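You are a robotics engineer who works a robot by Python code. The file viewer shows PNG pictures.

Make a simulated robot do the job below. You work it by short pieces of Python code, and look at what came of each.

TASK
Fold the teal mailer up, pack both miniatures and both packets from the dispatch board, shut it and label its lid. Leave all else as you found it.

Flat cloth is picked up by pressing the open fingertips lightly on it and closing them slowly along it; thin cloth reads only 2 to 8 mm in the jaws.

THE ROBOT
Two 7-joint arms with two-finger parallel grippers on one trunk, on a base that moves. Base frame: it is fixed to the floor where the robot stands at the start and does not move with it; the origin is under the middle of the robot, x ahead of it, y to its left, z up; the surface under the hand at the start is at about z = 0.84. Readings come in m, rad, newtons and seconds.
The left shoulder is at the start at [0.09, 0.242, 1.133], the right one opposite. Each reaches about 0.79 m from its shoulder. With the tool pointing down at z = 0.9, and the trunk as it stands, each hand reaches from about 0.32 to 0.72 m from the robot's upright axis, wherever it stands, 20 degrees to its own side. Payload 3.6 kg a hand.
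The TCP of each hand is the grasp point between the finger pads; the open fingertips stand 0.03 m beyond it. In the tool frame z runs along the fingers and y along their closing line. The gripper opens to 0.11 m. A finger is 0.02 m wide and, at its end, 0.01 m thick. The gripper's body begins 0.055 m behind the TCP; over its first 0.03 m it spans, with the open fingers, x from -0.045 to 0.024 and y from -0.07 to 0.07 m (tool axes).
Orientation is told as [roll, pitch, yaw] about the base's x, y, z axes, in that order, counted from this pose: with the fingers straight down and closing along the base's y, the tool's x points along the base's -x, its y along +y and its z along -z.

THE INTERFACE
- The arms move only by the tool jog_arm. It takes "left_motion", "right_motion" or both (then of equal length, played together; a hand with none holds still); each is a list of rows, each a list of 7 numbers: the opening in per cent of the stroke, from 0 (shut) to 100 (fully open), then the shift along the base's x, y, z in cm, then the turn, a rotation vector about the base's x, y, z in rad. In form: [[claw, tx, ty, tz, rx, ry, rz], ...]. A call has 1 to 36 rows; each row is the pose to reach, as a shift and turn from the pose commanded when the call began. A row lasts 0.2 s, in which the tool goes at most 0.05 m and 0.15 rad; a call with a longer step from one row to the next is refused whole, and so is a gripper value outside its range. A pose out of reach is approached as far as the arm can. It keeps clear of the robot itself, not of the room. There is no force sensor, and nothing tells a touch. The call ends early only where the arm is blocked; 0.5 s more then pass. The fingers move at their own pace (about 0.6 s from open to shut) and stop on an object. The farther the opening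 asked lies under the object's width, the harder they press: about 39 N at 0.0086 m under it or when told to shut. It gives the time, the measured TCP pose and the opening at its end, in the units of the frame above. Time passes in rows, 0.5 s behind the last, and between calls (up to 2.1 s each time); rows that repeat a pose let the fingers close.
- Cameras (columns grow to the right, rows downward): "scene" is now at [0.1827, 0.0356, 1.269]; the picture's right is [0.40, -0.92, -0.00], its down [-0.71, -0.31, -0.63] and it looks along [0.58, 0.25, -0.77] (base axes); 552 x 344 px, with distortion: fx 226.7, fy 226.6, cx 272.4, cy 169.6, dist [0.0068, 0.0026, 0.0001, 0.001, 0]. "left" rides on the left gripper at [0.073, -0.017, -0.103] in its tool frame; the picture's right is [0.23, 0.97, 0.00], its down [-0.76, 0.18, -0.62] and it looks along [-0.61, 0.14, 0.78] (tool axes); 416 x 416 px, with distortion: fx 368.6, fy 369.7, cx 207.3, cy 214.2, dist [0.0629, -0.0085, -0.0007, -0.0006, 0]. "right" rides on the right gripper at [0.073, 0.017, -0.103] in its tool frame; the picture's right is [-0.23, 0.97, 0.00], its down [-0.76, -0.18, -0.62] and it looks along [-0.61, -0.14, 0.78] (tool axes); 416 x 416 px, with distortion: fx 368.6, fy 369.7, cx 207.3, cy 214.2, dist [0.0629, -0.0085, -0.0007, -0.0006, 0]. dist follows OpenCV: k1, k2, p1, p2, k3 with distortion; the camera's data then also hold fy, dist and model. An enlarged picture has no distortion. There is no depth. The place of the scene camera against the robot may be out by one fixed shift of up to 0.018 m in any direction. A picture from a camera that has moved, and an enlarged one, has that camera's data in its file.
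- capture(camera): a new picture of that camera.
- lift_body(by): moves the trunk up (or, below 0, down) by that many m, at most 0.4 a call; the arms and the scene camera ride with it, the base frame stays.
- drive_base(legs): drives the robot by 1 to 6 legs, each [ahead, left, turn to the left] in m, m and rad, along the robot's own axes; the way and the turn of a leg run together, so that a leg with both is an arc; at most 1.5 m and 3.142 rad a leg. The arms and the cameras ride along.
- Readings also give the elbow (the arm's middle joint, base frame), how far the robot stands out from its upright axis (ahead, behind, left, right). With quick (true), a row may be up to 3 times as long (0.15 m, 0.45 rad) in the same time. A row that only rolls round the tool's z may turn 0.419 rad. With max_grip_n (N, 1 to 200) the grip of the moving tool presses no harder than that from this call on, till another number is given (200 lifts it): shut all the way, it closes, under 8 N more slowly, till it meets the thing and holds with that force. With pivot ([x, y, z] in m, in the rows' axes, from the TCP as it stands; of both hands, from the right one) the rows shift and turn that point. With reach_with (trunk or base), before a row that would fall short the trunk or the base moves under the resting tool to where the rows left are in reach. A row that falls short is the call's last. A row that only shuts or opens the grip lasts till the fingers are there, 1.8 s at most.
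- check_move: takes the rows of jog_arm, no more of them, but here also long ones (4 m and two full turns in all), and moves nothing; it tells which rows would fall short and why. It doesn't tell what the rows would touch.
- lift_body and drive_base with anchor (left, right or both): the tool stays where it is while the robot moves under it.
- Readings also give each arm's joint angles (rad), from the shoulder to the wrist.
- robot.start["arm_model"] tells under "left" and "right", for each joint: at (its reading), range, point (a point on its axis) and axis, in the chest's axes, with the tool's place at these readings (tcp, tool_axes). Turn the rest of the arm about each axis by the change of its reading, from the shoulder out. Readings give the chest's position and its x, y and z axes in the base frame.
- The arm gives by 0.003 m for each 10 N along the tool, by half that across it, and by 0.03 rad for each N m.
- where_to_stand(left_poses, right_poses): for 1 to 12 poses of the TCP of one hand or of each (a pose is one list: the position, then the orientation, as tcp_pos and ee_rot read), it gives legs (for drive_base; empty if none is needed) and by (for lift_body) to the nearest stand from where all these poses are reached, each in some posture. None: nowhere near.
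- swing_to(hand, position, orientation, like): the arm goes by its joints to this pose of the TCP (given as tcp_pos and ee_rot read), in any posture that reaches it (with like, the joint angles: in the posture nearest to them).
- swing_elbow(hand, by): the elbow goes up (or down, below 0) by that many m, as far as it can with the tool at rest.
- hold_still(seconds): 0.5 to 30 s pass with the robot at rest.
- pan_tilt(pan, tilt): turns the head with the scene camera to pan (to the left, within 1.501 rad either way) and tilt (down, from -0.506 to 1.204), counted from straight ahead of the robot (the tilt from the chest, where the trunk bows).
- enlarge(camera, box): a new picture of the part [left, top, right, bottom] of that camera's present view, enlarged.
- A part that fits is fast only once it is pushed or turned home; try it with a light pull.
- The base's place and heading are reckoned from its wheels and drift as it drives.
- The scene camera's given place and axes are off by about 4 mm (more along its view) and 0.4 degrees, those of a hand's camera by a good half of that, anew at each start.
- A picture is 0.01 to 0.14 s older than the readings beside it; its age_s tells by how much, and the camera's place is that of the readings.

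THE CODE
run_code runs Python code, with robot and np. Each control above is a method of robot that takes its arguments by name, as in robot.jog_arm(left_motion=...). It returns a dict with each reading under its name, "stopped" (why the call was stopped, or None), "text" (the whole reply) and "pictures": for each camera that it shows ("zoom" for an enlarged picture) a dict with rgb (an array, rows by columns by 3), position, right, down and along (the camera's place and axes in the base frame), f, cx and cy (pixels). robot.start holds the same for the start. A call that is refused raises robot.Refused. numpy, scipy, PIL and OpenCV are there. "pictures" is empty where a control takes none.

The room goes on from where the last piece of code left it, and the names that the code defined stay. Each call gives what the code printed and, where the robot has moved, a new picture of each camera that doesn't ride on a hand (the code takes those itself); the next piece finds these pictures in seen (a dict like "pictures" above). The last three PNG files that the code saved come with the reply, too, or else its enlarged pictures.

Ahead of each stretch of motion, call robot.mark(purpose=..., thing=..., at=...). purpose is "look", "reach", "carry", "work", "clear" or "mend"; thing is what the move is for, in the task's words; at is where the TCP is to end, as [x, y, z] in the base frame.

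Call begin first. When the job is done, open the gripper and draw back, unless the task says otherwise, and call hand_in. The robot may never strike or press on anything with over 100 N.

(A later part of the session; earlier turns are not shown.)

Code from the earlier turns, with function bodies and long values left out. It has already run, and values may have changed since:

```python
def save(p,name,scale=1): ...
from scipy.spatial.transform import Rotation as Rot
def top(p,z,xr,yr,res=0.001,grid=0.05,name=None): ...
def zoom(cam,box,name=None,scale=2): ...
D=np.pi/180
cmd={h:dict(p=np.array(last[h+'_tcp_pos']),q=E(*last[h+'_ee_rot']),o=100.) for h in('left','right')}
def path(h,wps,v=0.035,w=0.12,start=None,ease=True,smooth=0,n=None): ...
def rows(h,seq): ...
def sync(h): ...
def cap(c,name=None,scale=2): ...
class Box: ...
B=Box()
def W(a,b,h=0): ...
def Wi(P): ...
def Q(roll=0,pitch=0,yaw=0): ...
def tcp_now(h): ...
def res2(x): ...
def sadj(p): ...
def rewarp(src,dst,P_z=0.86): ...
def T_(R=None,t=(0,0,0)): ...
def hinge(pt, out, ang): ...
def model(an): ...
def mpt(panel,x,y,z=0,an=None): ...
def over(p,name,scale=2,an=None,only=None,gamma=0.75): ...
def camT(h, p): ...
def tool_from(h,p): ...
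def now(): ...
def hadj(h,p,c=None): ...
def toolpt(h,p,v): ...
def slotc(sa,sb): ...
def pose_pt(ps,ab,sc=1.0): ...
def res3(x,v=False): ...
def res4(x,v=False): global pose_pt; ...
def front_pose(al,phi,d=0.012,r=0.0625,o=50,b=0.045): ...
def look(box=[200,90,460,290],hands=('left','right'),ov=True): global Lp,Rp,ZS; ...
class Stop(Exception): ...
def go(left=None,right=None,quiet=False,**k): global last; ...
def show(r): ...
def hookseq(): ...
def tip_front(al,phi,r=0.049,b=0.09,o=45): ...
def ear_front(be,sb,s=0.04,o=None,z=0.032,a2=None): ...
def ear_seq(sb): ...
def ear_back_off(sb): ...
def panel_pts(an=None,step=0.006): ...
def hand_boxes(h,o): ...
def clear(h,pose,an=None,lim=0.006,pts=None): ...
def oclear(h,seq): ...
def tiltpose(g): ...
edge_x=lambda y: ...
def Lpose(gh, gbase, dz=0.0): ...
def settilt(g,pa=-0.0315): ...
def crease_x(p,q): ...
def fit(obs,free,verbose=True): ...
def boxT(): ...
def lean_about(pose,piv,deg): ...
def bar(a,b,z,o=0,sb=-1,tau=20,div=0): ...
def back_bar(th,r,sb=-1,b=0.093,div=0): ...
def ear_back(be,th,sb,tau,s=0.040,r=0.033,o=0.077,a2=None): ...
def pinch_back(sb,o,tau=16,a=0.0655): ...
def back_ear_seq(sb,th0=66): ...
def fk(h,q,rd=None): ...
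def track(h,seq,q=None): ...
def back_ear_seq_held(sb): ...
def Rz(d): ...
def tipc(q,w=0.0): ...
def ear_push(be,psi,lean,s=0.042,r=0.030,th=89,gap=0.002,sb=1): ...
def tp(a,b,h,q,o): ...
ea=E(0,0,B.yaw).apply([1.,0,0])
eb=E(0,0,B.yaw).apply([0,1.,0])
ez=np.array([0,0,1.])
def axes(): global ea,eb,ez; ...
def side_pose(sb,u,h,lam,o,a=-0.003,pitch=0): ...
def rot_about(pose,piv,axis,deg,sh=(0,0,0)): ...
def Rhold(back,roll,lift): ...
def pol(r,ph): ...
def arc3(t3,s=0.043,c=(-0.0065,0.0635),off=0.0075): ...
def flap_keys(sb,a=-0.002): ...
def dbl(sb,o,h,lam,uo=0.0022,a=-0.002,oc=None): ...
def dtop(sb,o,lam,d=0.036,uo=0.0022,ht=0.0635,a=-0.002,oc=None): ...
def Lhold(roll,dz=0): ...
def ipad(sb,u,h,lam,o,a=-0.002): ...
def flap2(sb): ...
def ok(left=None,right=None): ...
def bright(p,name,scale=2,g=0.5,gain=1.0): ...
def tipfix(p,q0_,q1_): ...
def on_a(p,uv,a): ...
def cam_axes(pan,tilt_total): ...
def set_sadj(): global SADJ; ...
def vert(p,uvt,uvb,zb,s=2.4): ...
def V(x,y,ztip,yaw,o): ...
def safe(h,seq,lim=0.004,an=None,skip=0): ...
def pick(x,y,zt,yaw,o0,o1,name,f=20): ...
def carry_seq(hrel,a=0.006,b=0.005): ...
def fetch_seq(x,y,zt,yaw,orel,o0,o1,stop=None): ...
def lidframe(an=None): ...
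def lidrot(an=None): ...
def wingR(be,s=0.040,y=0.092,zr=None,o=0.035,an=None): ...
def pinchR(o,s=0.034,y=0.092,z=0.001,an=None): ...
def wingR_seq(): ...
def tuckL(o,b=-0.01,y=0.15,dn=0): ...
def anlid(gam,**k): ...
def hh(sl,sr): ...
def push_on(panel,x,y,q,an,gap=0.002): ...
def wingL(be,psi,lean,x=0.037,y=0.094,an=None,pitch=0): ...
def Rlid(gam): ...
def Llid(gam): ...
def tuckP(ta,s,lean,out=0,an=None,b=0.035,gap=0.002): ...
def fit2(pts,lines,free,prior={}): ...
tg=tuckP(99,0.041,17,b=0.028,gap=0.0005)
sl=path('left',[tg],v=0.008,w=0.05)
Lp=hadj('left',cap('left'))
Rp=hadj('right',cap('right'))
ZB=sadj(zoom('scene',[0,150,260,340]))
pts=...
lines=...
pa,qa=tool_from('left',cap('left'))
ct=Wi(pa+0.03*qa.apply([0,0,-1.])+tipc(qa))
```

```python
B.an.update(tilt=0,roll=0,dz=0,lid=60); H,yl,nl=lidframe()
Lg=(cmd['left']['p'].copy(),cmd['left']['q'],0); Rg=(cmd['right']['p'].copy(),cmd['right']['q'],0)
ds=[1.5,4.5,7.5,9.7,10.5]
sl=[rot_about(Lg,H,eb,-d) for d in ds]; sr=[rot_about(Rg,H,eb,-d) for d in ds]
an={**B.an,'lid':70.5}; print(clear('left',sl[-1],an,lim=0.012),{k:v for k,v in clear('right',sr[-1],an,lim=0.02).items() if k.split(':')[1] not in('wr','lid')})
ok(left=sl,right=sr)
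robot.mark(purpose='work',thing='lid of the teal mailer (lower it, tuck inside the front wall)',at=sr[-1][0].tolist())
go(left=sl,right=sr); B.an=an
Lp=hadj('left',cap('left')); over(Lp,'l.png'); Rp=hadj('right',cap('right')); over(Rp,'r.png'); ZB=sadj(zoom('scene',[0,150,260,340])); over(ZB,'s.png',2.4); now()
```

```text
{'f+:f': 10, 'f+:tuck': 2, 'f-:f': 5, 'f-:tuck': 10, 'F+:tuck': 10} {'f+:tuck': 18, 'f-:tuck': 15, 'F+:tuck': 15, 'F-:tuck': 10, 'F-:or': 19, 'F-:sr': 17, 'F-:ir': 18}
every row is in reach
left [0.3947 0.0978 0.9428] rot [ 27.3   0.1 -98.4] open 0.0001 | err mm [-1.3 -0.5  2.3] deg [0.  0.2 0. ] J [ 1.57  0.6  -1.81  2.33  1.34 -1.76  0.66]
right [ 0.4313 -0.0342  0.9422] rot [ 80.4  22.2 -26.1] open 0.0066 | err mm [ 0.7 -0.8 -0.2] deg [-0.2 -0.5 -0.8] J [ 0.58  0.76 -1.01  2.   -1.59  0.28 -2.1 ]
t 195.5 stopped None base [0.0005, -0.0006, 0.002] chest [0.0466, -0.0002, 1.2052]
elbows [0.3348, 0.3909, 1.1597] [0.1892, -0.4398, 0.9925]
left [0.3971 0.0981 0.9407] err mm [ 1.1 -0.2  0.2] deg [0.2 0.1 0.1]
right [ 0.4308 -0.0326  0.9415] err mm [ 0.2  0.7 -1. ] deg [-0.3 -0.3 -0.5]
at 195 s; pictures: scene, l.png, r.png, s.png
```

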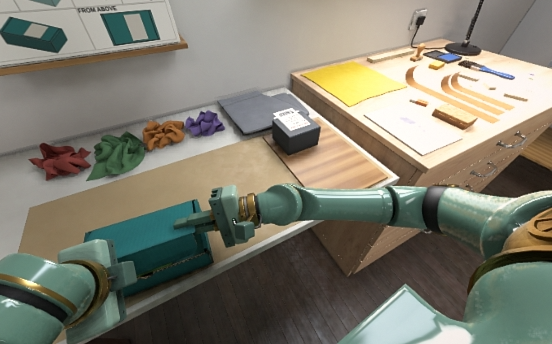

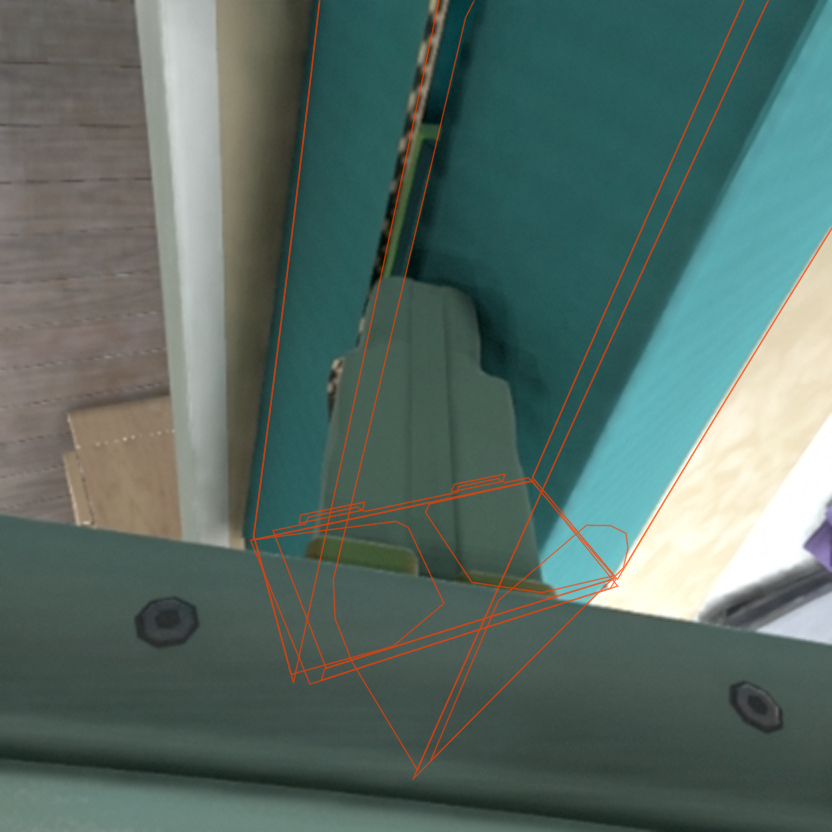

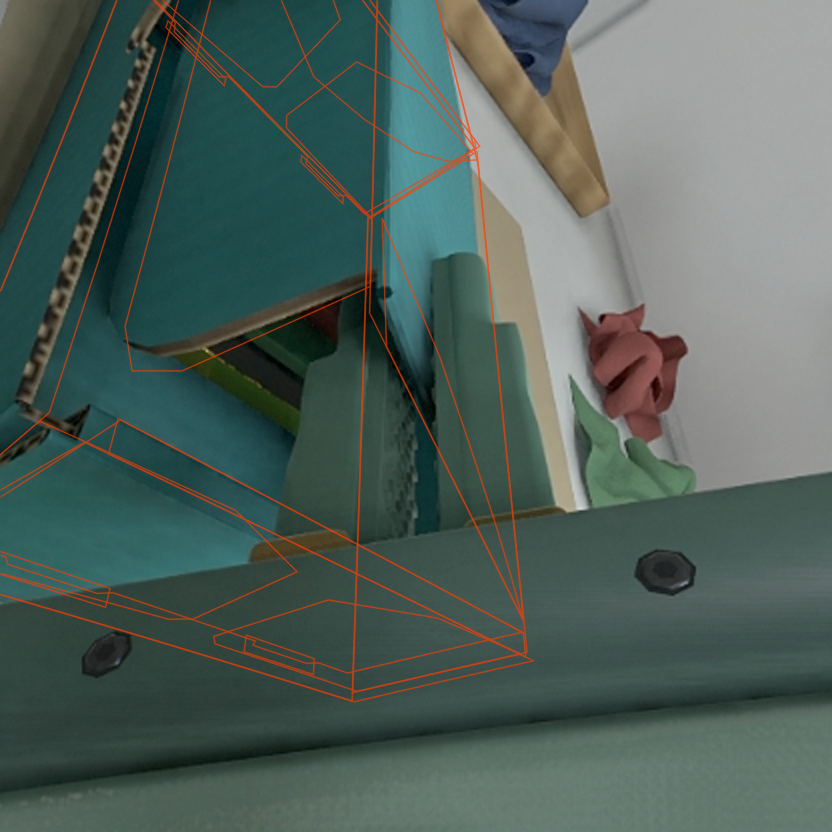

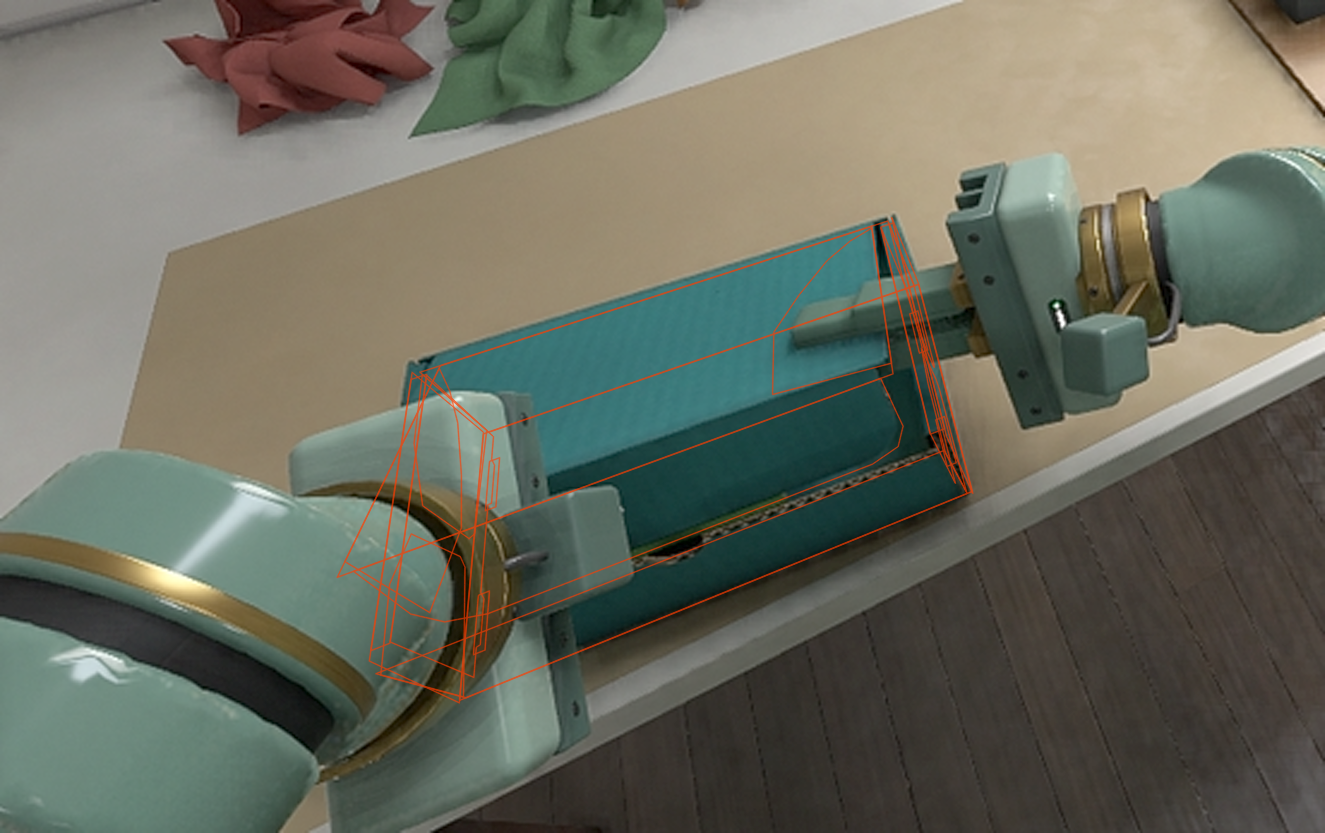

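```python
pts=[(ZB,2.4,'lid',(0.1285,-0.1017,-0.002),(888,363)),(ZB,2.4,'lid',(0,-0.1017,-0.002),(875,221)),(ZB,2.4,'lid',(0,0.1017,-0.002),(435,356)),(ZB,2.4,'f',(0.0625,0.1103),(941,450)),(ZB,2.4,'f',(0,0.1103,-0.002),(970,490)),
 (Rp,2,'tuck',(0.001,-0.0965),(372,281)),(Rp,2,'tuck',(0.037,-0.0965),(198,348)),(Rp,2,'f',(0.0625,0.1103),(28,408)),(Rp,2,'sr',(0.0065,-0.063,-0.002),(88,407))]
lines=[(ZB,2.4,'tuck',(0.0555,-0.07,-0.002),(0.0555,0.07,-0.002),[(640,546),(785,493)]),(ZB,2.4,'f',(0.0625,-0.1),(0.0625,0.1),[(720,527),(850,480)]),(ZB,2.4,'lid',(0.1285,-0.1,-0.002),(0.1285,0.1,-0.002),[(550,472),(760,400)]),
 (Lp,2,'tuck',(0.0555,-0.07,-0.002),(0.0555,0.07,-0.002),[(458,50),(408,270)]),(Lp,2,'f',(0,-0.1,-0.002),(0,0.1,-0.002),[(316,0),(250,500)]),(Lp,2,'f',(0.0625,-0.1),(0.0625,0.1),[(445,0),(381,270)]),(Lp,2,'lid',(0,-0.1,-0.002),(0,0.1,-0.002),[(830,230),(610,575)]),(Lp,2,'lid',(0.1285,-0.1,-0.002),(0.1285,0.1,-0.002),[(822,5),(550,520)]),(Rp,2,'tuck',(0.0555,-0.07,-0.002),(0.0555,0.07,-0.002),[(197,0),(112,290)]),(Rp,2,'f',(0.0625,-0.1),(0.0625,0.1),[(152,55),(32,400)])]
fit2(pts,lines,['x','y','yaw','f','b','lid','tuck','tilt','roll','dz'],dict(f=(86,1),b=(88,1),tilt=(0,0.5),roll=(0,0.4),dz=(0,1)))
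print(np.round(Wi(mpt('tuck',0,0)),4),np.round(Wi(mpt('tuck',0.0555,0,-0.002)),4))
pa,qa=tool_from('left',cap('left')); ct=Wi(pa+0.03*qa.apply([0,0,-1.])+tipc(qa))
print('wall',np.round(Wi(mpt('f',0.0625,0)),4),'L corners',np.round(ct,4),clear('left',(pa,qa,0),lim=0.01))
pa,qa=tool_from('right',cap('right')); print({k:v for k,v in clear('right',(pa,qa,6),lim=0.02).items() if k.split(':')[1] not in('wr','lid')})
over(Lp,'l.png'); over(Rp,'r.png');
```

```text
{'x': 0.4742, 'y': 0.059, 'yaw': -0.1608, 'f': 85.6922, 'b': 87.7089, 'lid': 69.1529, 'tuck': 102.3934, 'tilt': 0.9701, 'roll': 0.0505, 'dz': -4.2752} res [-0.7, 1.9, -0.9, 2.0, 3.3, 0.8, 0.3, 3.0, -1.5, 6.2, 2.7, -1.3, -6.7, 2.6, 1.5, 0.9, 4.0, -0.2, 2.9, 2.8, -4.2, -3.9, 3.6, 3.8, -1.0, 1.4, -2.1, -2.7, -1.4, -0.5, -1.8, -3.1, -1.1, -3.4, -3.9, -2.7, 2.4, 1.0, -0.3, -0.3, 1.9, 0.1, -4.3]
[-0.0519 -0.0001  0.1086] [-0.0634 -0.0001  0.0539]
wall [-0.0722 -0.0001  0.0583] L corners [[-0.0774  0.0164  0.0662]
 [-0.0596  0.0167  0.0754]
 [-0.0777  0.0364  0.0663]
 [-0.0599  0.0367  0.0755]] {'f+:tuck': 2, 'f-:f': 9, 'f-:tuck': 9}
{'f+:tuck': 19, 'f-:tuck': 14, 'F+:tuck': 15, 'F-:tuck': 10, 'F-:or': 19, 'F-:sr': 17, 'F-:ir': 17}
at 195 s; pictures: l.png, r.png
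```

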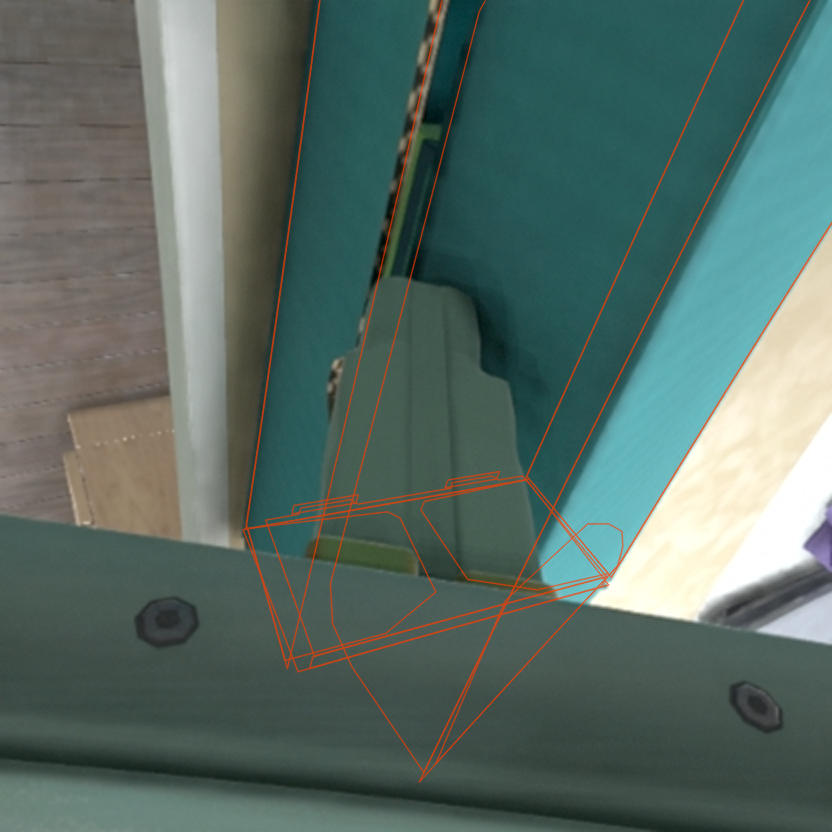

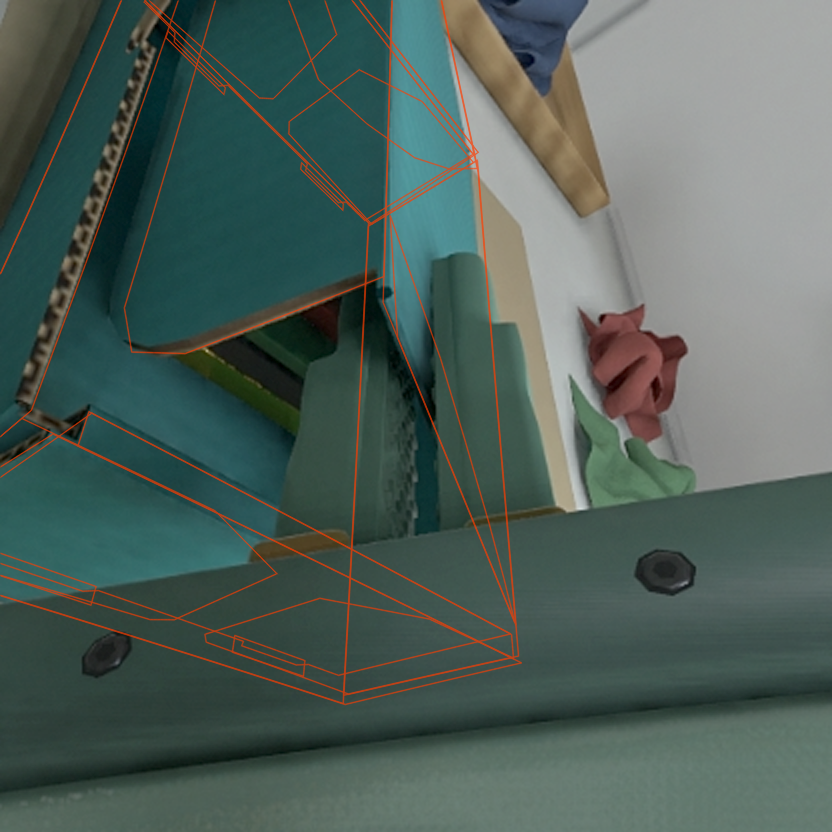

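```python
B.an.update(tilt=0,roll=0,dz=0,b=88.5,lid=69.5,f=85); B.yaw=-0.15; B.c=np.array([0.4742,0.0585]); axes(); H,yl,nl=lidframe()
Lg=(cmd['left']['p'].copy(),cmd['left']['q'],0); Rg=(cmd['right']['p'].copy(),cmd['right']['q'],0)
sr=[rot_about(Rg,H,eb,-d) for d in(1.5,4,5.7,6)]
sl=[(Lg[0]-d*ez-e*ea,Lg[1],0) for d,e in((0.001,0),(0.002,0.001),(0.002,0.002),(0.002,0.003))]
ok(left=sl,right=sr)
robot.mark(purpose='work',thing='lid of the teal mailer (lower it, tuck inside the front wall)',at=sr[-1][0].tolist())
go(left=sl,right=sr); B.an.update(lid=74.5,tuck=98)
Lp=hadj('left',cap('left')); over(Lp,'l.png'); Rp=hadj('right',cap('right')); over(Rp,'r.png'); ZB=sadj(zoom('scene',[0,150,260,340])); over(ZB,'s.png',2.4); now()
```

```text
every row is in reach
left [0.3944 0.0981 0.9382] rot [ 27.    0.1 -98.5] open 0.0001 | err mm [ 1.4 -0.7 -0.3] deg [ 0.1  0.4 -0.1] J [ 1.56  0.6  -1.81  2.33  1.33 -1.76  0.66]
right [ 0.4291 -0.0335  0.9336] rot [ 82.6  16.9 -25.5] open 0.0066 | err mm [ 1.8 -0.6  1.6] deg [ 0.4 -0.2 -0.9] J [ 0.51  0.74 -0.96  1.98 -1.5   0.27 -2.34]
t 196.6 stopped None base [0.0005, -0.0006, 0.002] chest [0.0464, -0.0003, 1.2052]
elbows [0.3373, 0.3952, 1.1643] [0.1754, -0.4334, 0.9799]
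left [0.3934 0.0969 0.9372] err mm [ 0.3 -1.8 -1.3] deg [ 0.1  0.4 -0.1]
right [ 0.4281 -0.0332  0.9338] err mm [ 0.9 -0.3  1.8] deg [ 0.1 -0.2 -0.8]
at 197 s; pictures: scene, l.png, r.png, s.png
```

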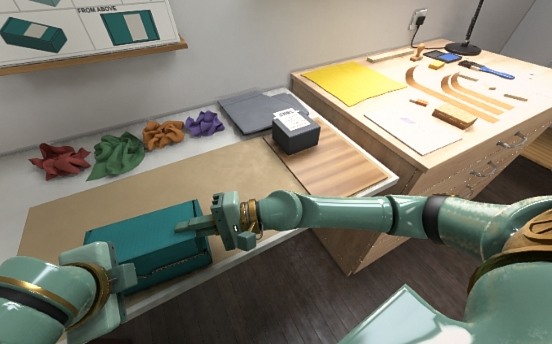

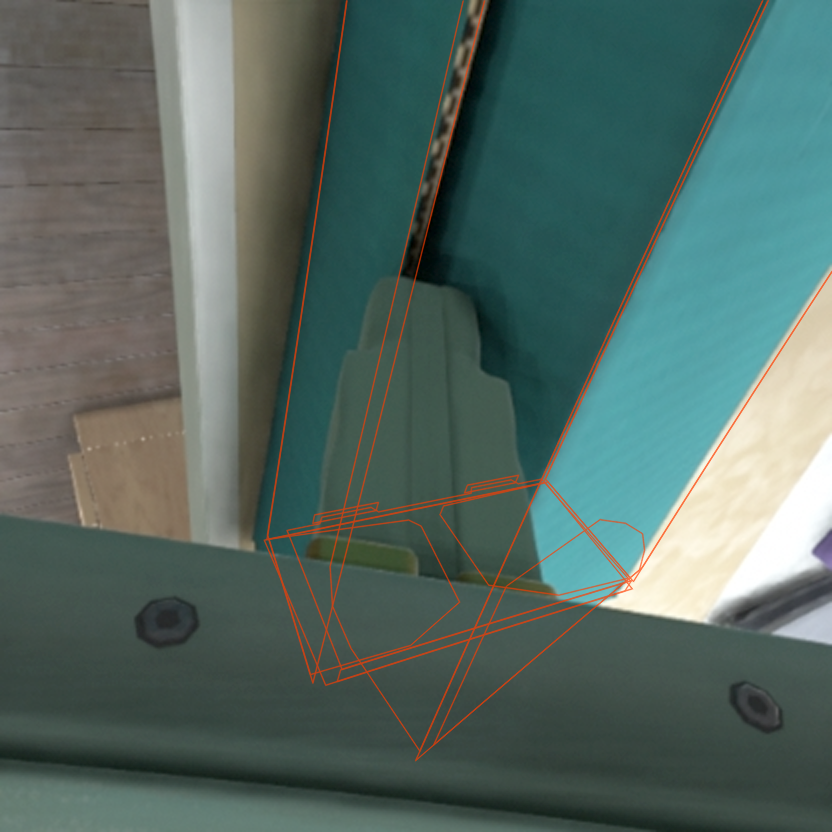

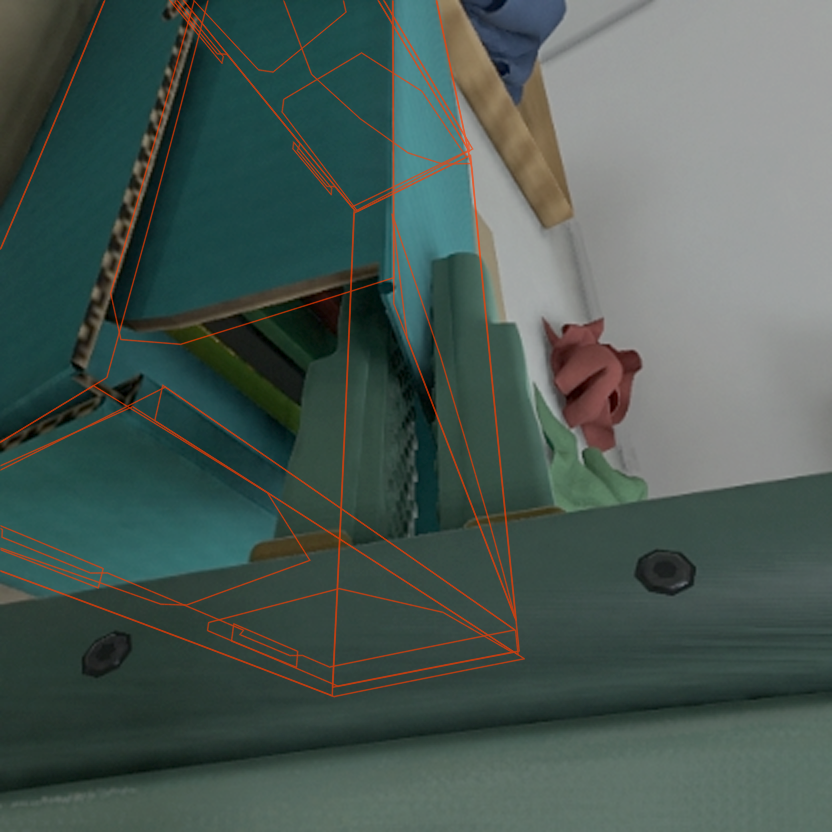

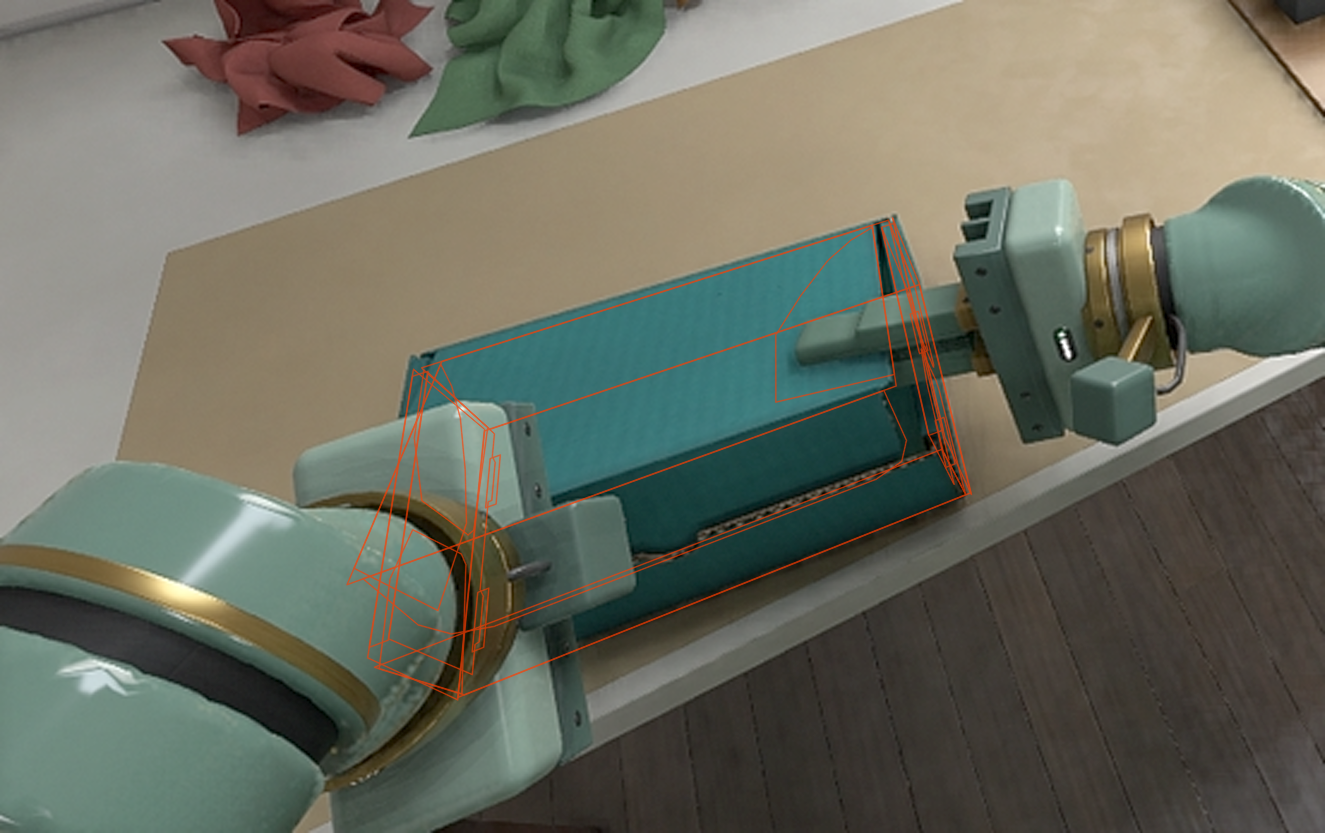

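```python
B.an.update(lid=74,tuck=97,f=86); H,yl,nl=lidframe()
p,q=cmd['left']['p'],cmd['left']['q']
qv=Rot.from_rotvec(-eb*4*D)*Q(yaw=-90)
on=push_on('lid',0.100,0.025,qv,B.an,gap=0.003); print(Wi(on[0]+0.03*qv.apply([0,0,-1.])))
wp=[(p-0.008*ea+0.006*ez,q,0),tp(-0.080,0.026,0.108,Rot.from_rotvec(-eb*16*D)*Q(yaw=-90),0),tp(-0.052,0.025,0.118,Rot.from_rotvec(-eb*7*D)*Q(yaw=-90),0),(on[0]+0.008*ez,qv,0),on]
sl=path('left',wp,v=0.02,w=0.1,smooth=0.3); print(len(sl),safe('left',sl[:-1],0.004))
Rg=(cmd['right']['p'].copy(),cmd['right']['q'],0); t=Rg[1].apply([0,0,-1.])
sr=[(Rg[0]-0.002*nl,Rg[1],12),(Rg[0]-0.002*nl-0.004*t,Rg[1],13)]+[(Rg[0]-0.002*nl-d*t,Rg[1],13) for d in(0.012,0.022,0.032,0.042,0.055,0.065)]
print({k:v for k,v in clear('right',sr[1],lim=0.02).items() if k.split(':')[1] not in('wr','lid')},oclear('right',sr))
ok(left=sl); ok(right=sr)
robot.mark(purpose='reach',thing='lid of the teal mailer',at=sl[-1][0].tolist())
go(left=sl,quiet=True); now()
Rp=hadj('right',cap('right')); over(Rp,'r.png'); Lp=hadj('left',cap('left')); over(Lp,'l.png'); ZB=sadj(zoom('scene',[0,150,260,340])); over(ZB,'s.png',2.4);
```

```text
[-0.0259  0.0252  0.0985]
8 {}
{'f+:tuck': 17, 'f-:fr': 18, 'f-:tuck': 14, 'f-:or': 17, 'f-:sr': 10, 'f-:ir': 10, 'F+:tuck': 15, 'F-:fr': 8, 'F-:tuck': 11, 'F-:or': 4, 'F-:sr': 2, 'F-:ir': 3} {'dispenser': 0.212, 'stand': 0.373, 'tray': 0.469, 'zmin': 0.868}
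every row is in reach
every row is in reach
left [0.4537 0.0876 0.9716] err mm [ 3.5 -0.  -0. ] deg [ 0.3 -0.   0.1]
right [ 0.4283 -0.0316  0.9339] err mm [1.  1.2 1.9] deg [ 0.2 -0.1 -0.6]
at 199 s; pictures: scene, r.png, l.png, s.png
```

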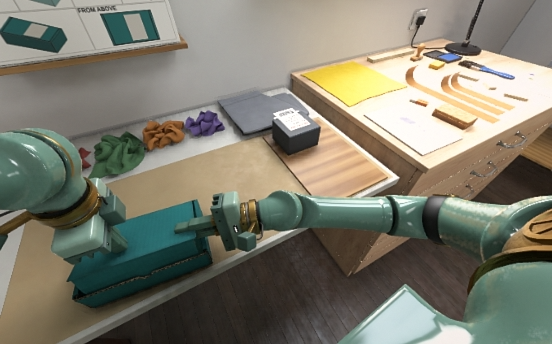

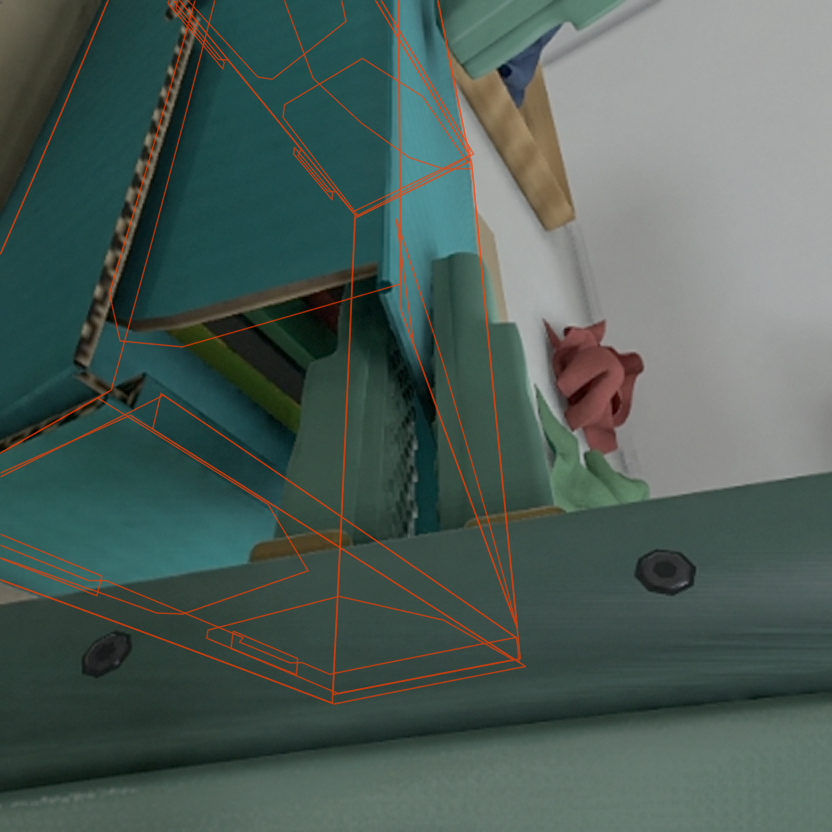

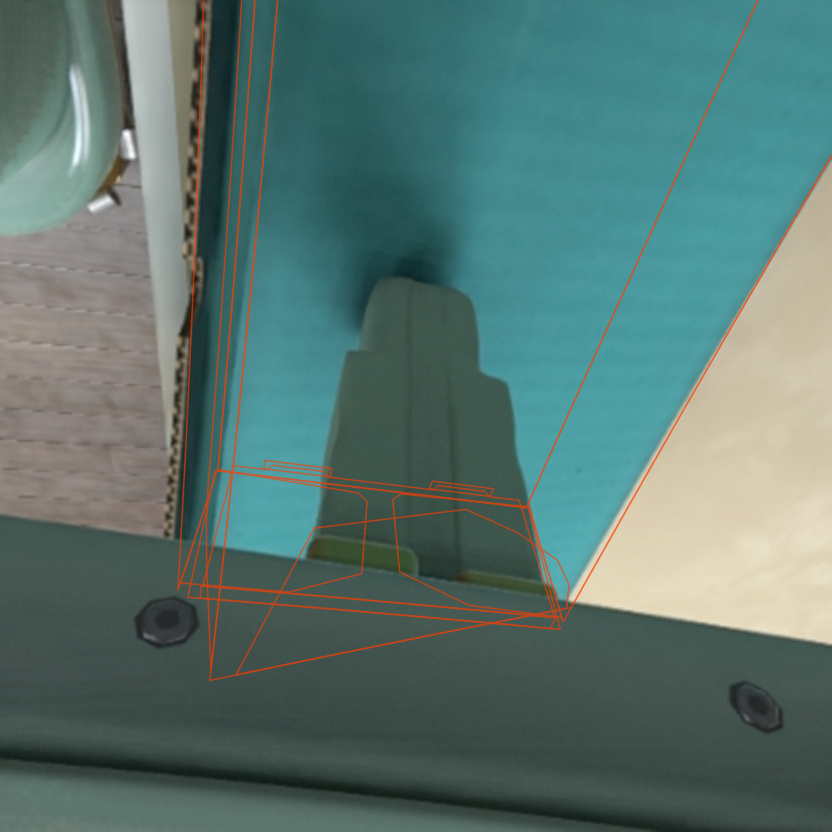

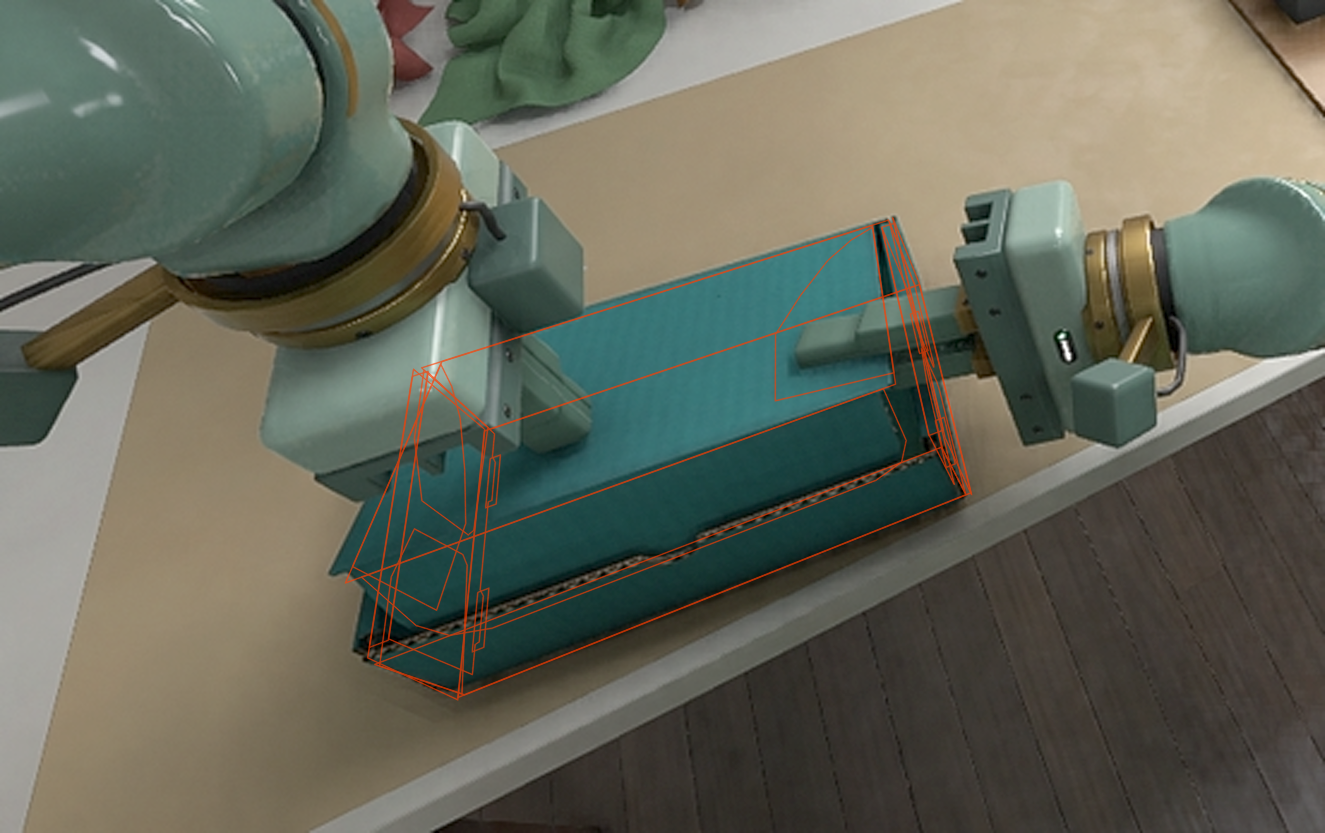

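```python
ZD=sadj(zoom('scene',[255,95,335,160])); save(ZD,'s.png',2.4)
ZC=zoom('scene',[0,0,190,80]); save(ZC,'l.png',2.4)
top(ZD,0.921,(0.55,0.78),(-0.54,-0.33),res=0.00028,name='r.png');
```

```text
at 199 s; pictures: s.png, l.png, r.png
```

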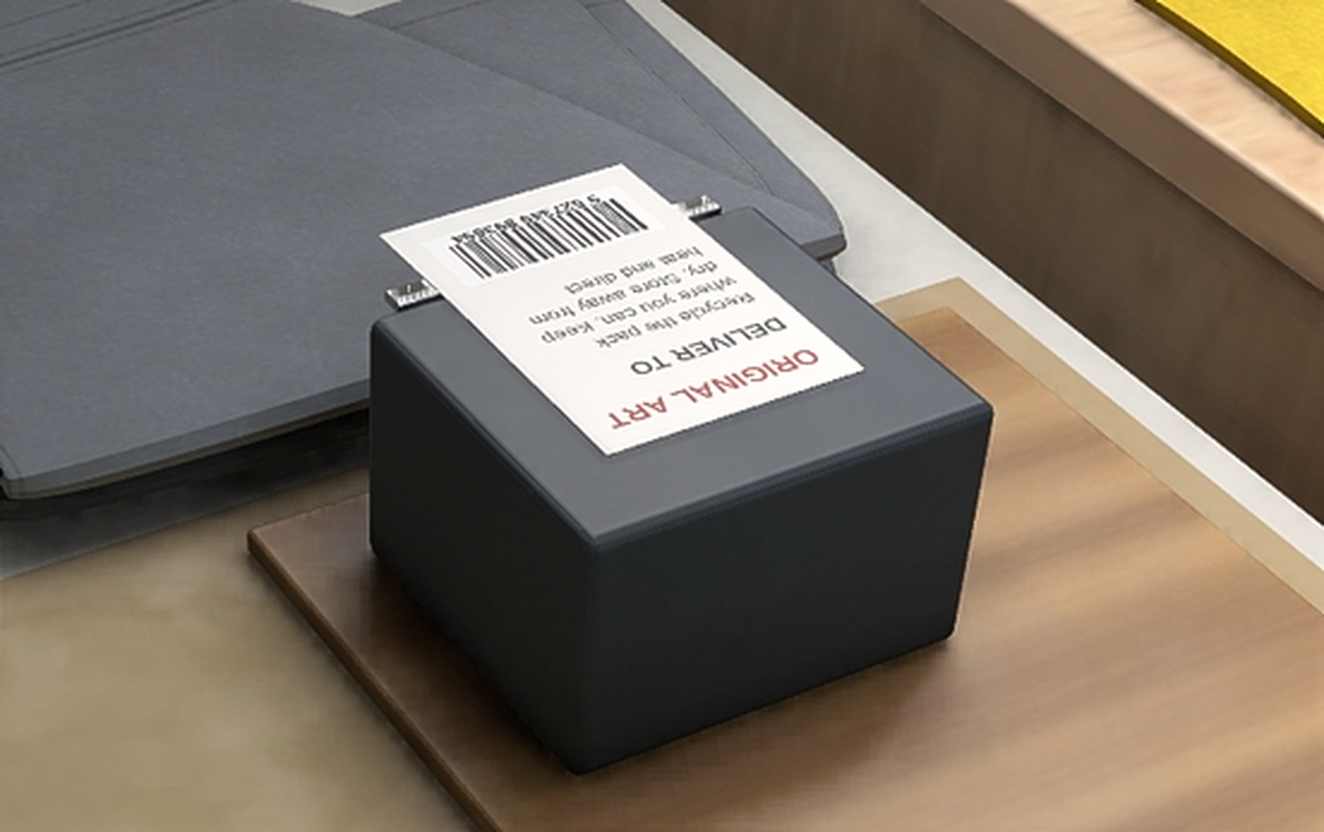

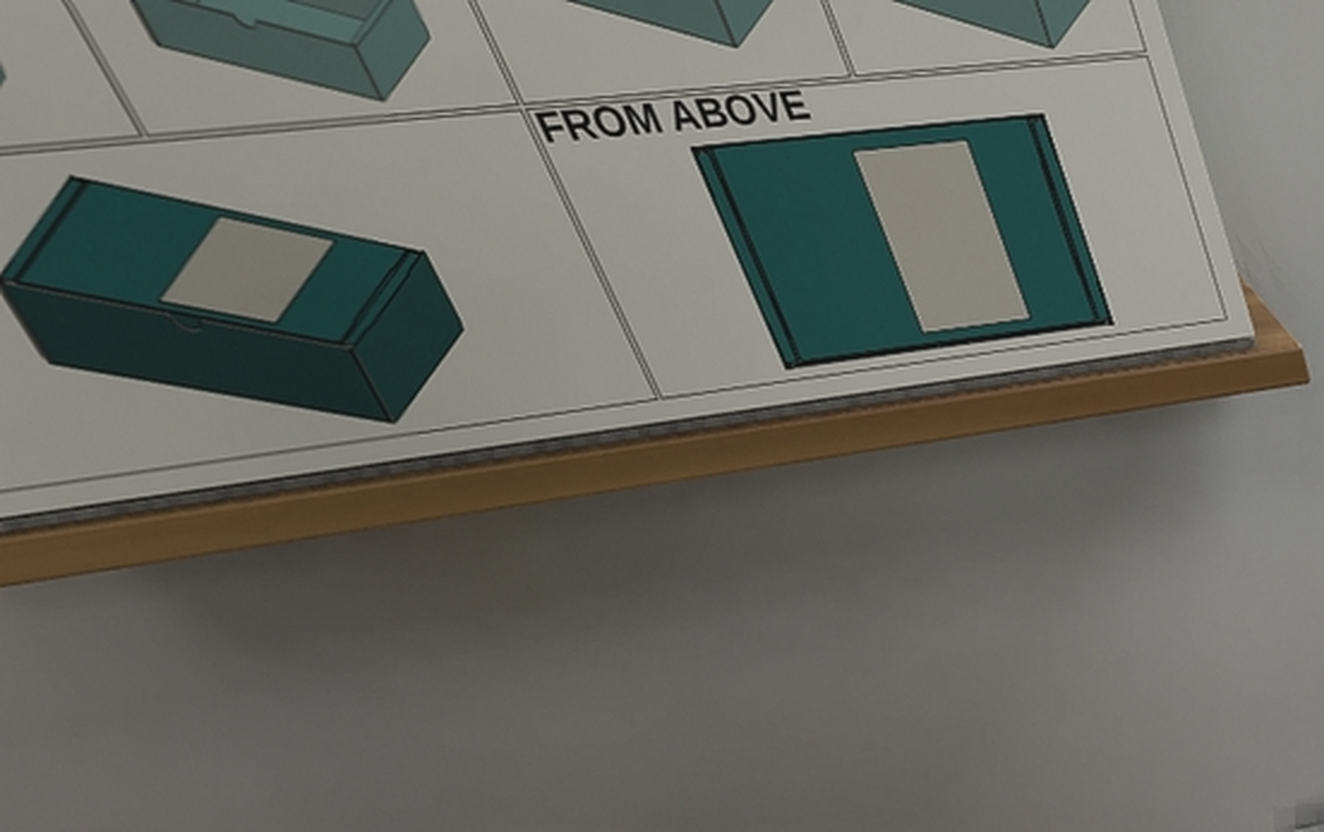

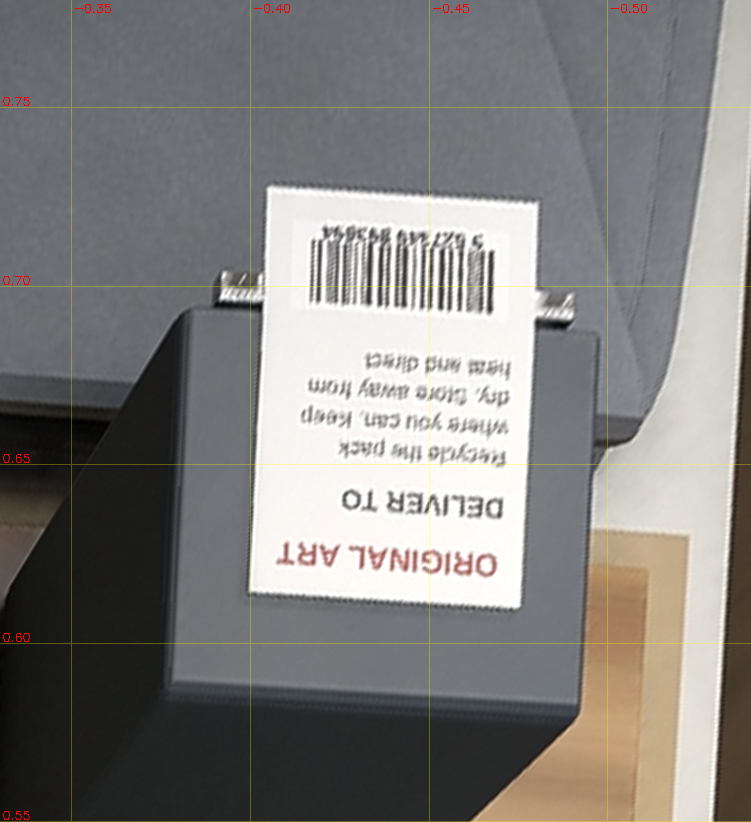

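```python
cmd['left']['p']=cmd['left']['p']+[0.002,0,0]
Rg=(cmd['right']['p'].copy(),cmd['right']['q'],0); t=Rg[1].apply([0,0,-1.])
sr=[(Rg[0]-0.0015*nl,Rg[1],12),(Rg[0]-0.002*nl-0.004*t,Rg[1],12)]+[(Rg[0]-0.002*nl-d*t,Rg[1],12) for d in(0.012,0.022,0.032,0.043,0.055,0.064,0.068)]
ok(right=sr)
robot.mark(purpose='clear',thing='right wing of the lid of the teal mailer',at=sr[-1][0].tolist())
go(right=sr); B.an['wr']=100; now()
Rp=hadj('right',cap('right')); over(Rp,'r.png'); Lp=hadj('left',cap('left')); over(Lp,'l.png'); ZB=sadj(zoom('scene',[0,150,260,340])); over(ZB,'s.png',2.4);
```

```text
every row is in reach
left [0.4529 0.0875 0.972 ] rot [  4.    0.1 -98.6] open 0.0001 | err mm [ 0.6 -0.1  0.4] deg [ 0.1  0.  -0. ] J [ 1.68  0.5  -1.68  1.87  1.98 -1.73  0.2 ]
right [ 0.4011 -0.0942  0.9426] rot [ 81.9  16.8 -25. ] open 0.0135 | err mm [-1.   1.1 -0.2] deg [-0.3 -0.  -0.2] J [ 0.3   0.88 -0.72  2.09 -1.26  0.4  -2.64]
t 200.8 stopped None base [0.0005, -0.0006, 0.002] chest [0.0467, -0.0002, 1.2052]
elbows [0.3551, 0.3627, 1.1957] [0.1233, -0.4719, 0.998]
left [0.4533 0.0873 0.9716] err mm [ 1.1 -0.2 -0. ] deg [ 0.2 -0.1  0.1]
right [ 0.4016 -0.0941  0.9417] err mm [-0.6  1.2 -1.1] deg [-0.3  0.1 -0.1]
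at 201 s; pictures: scene, r.png, l.png, s.png
```

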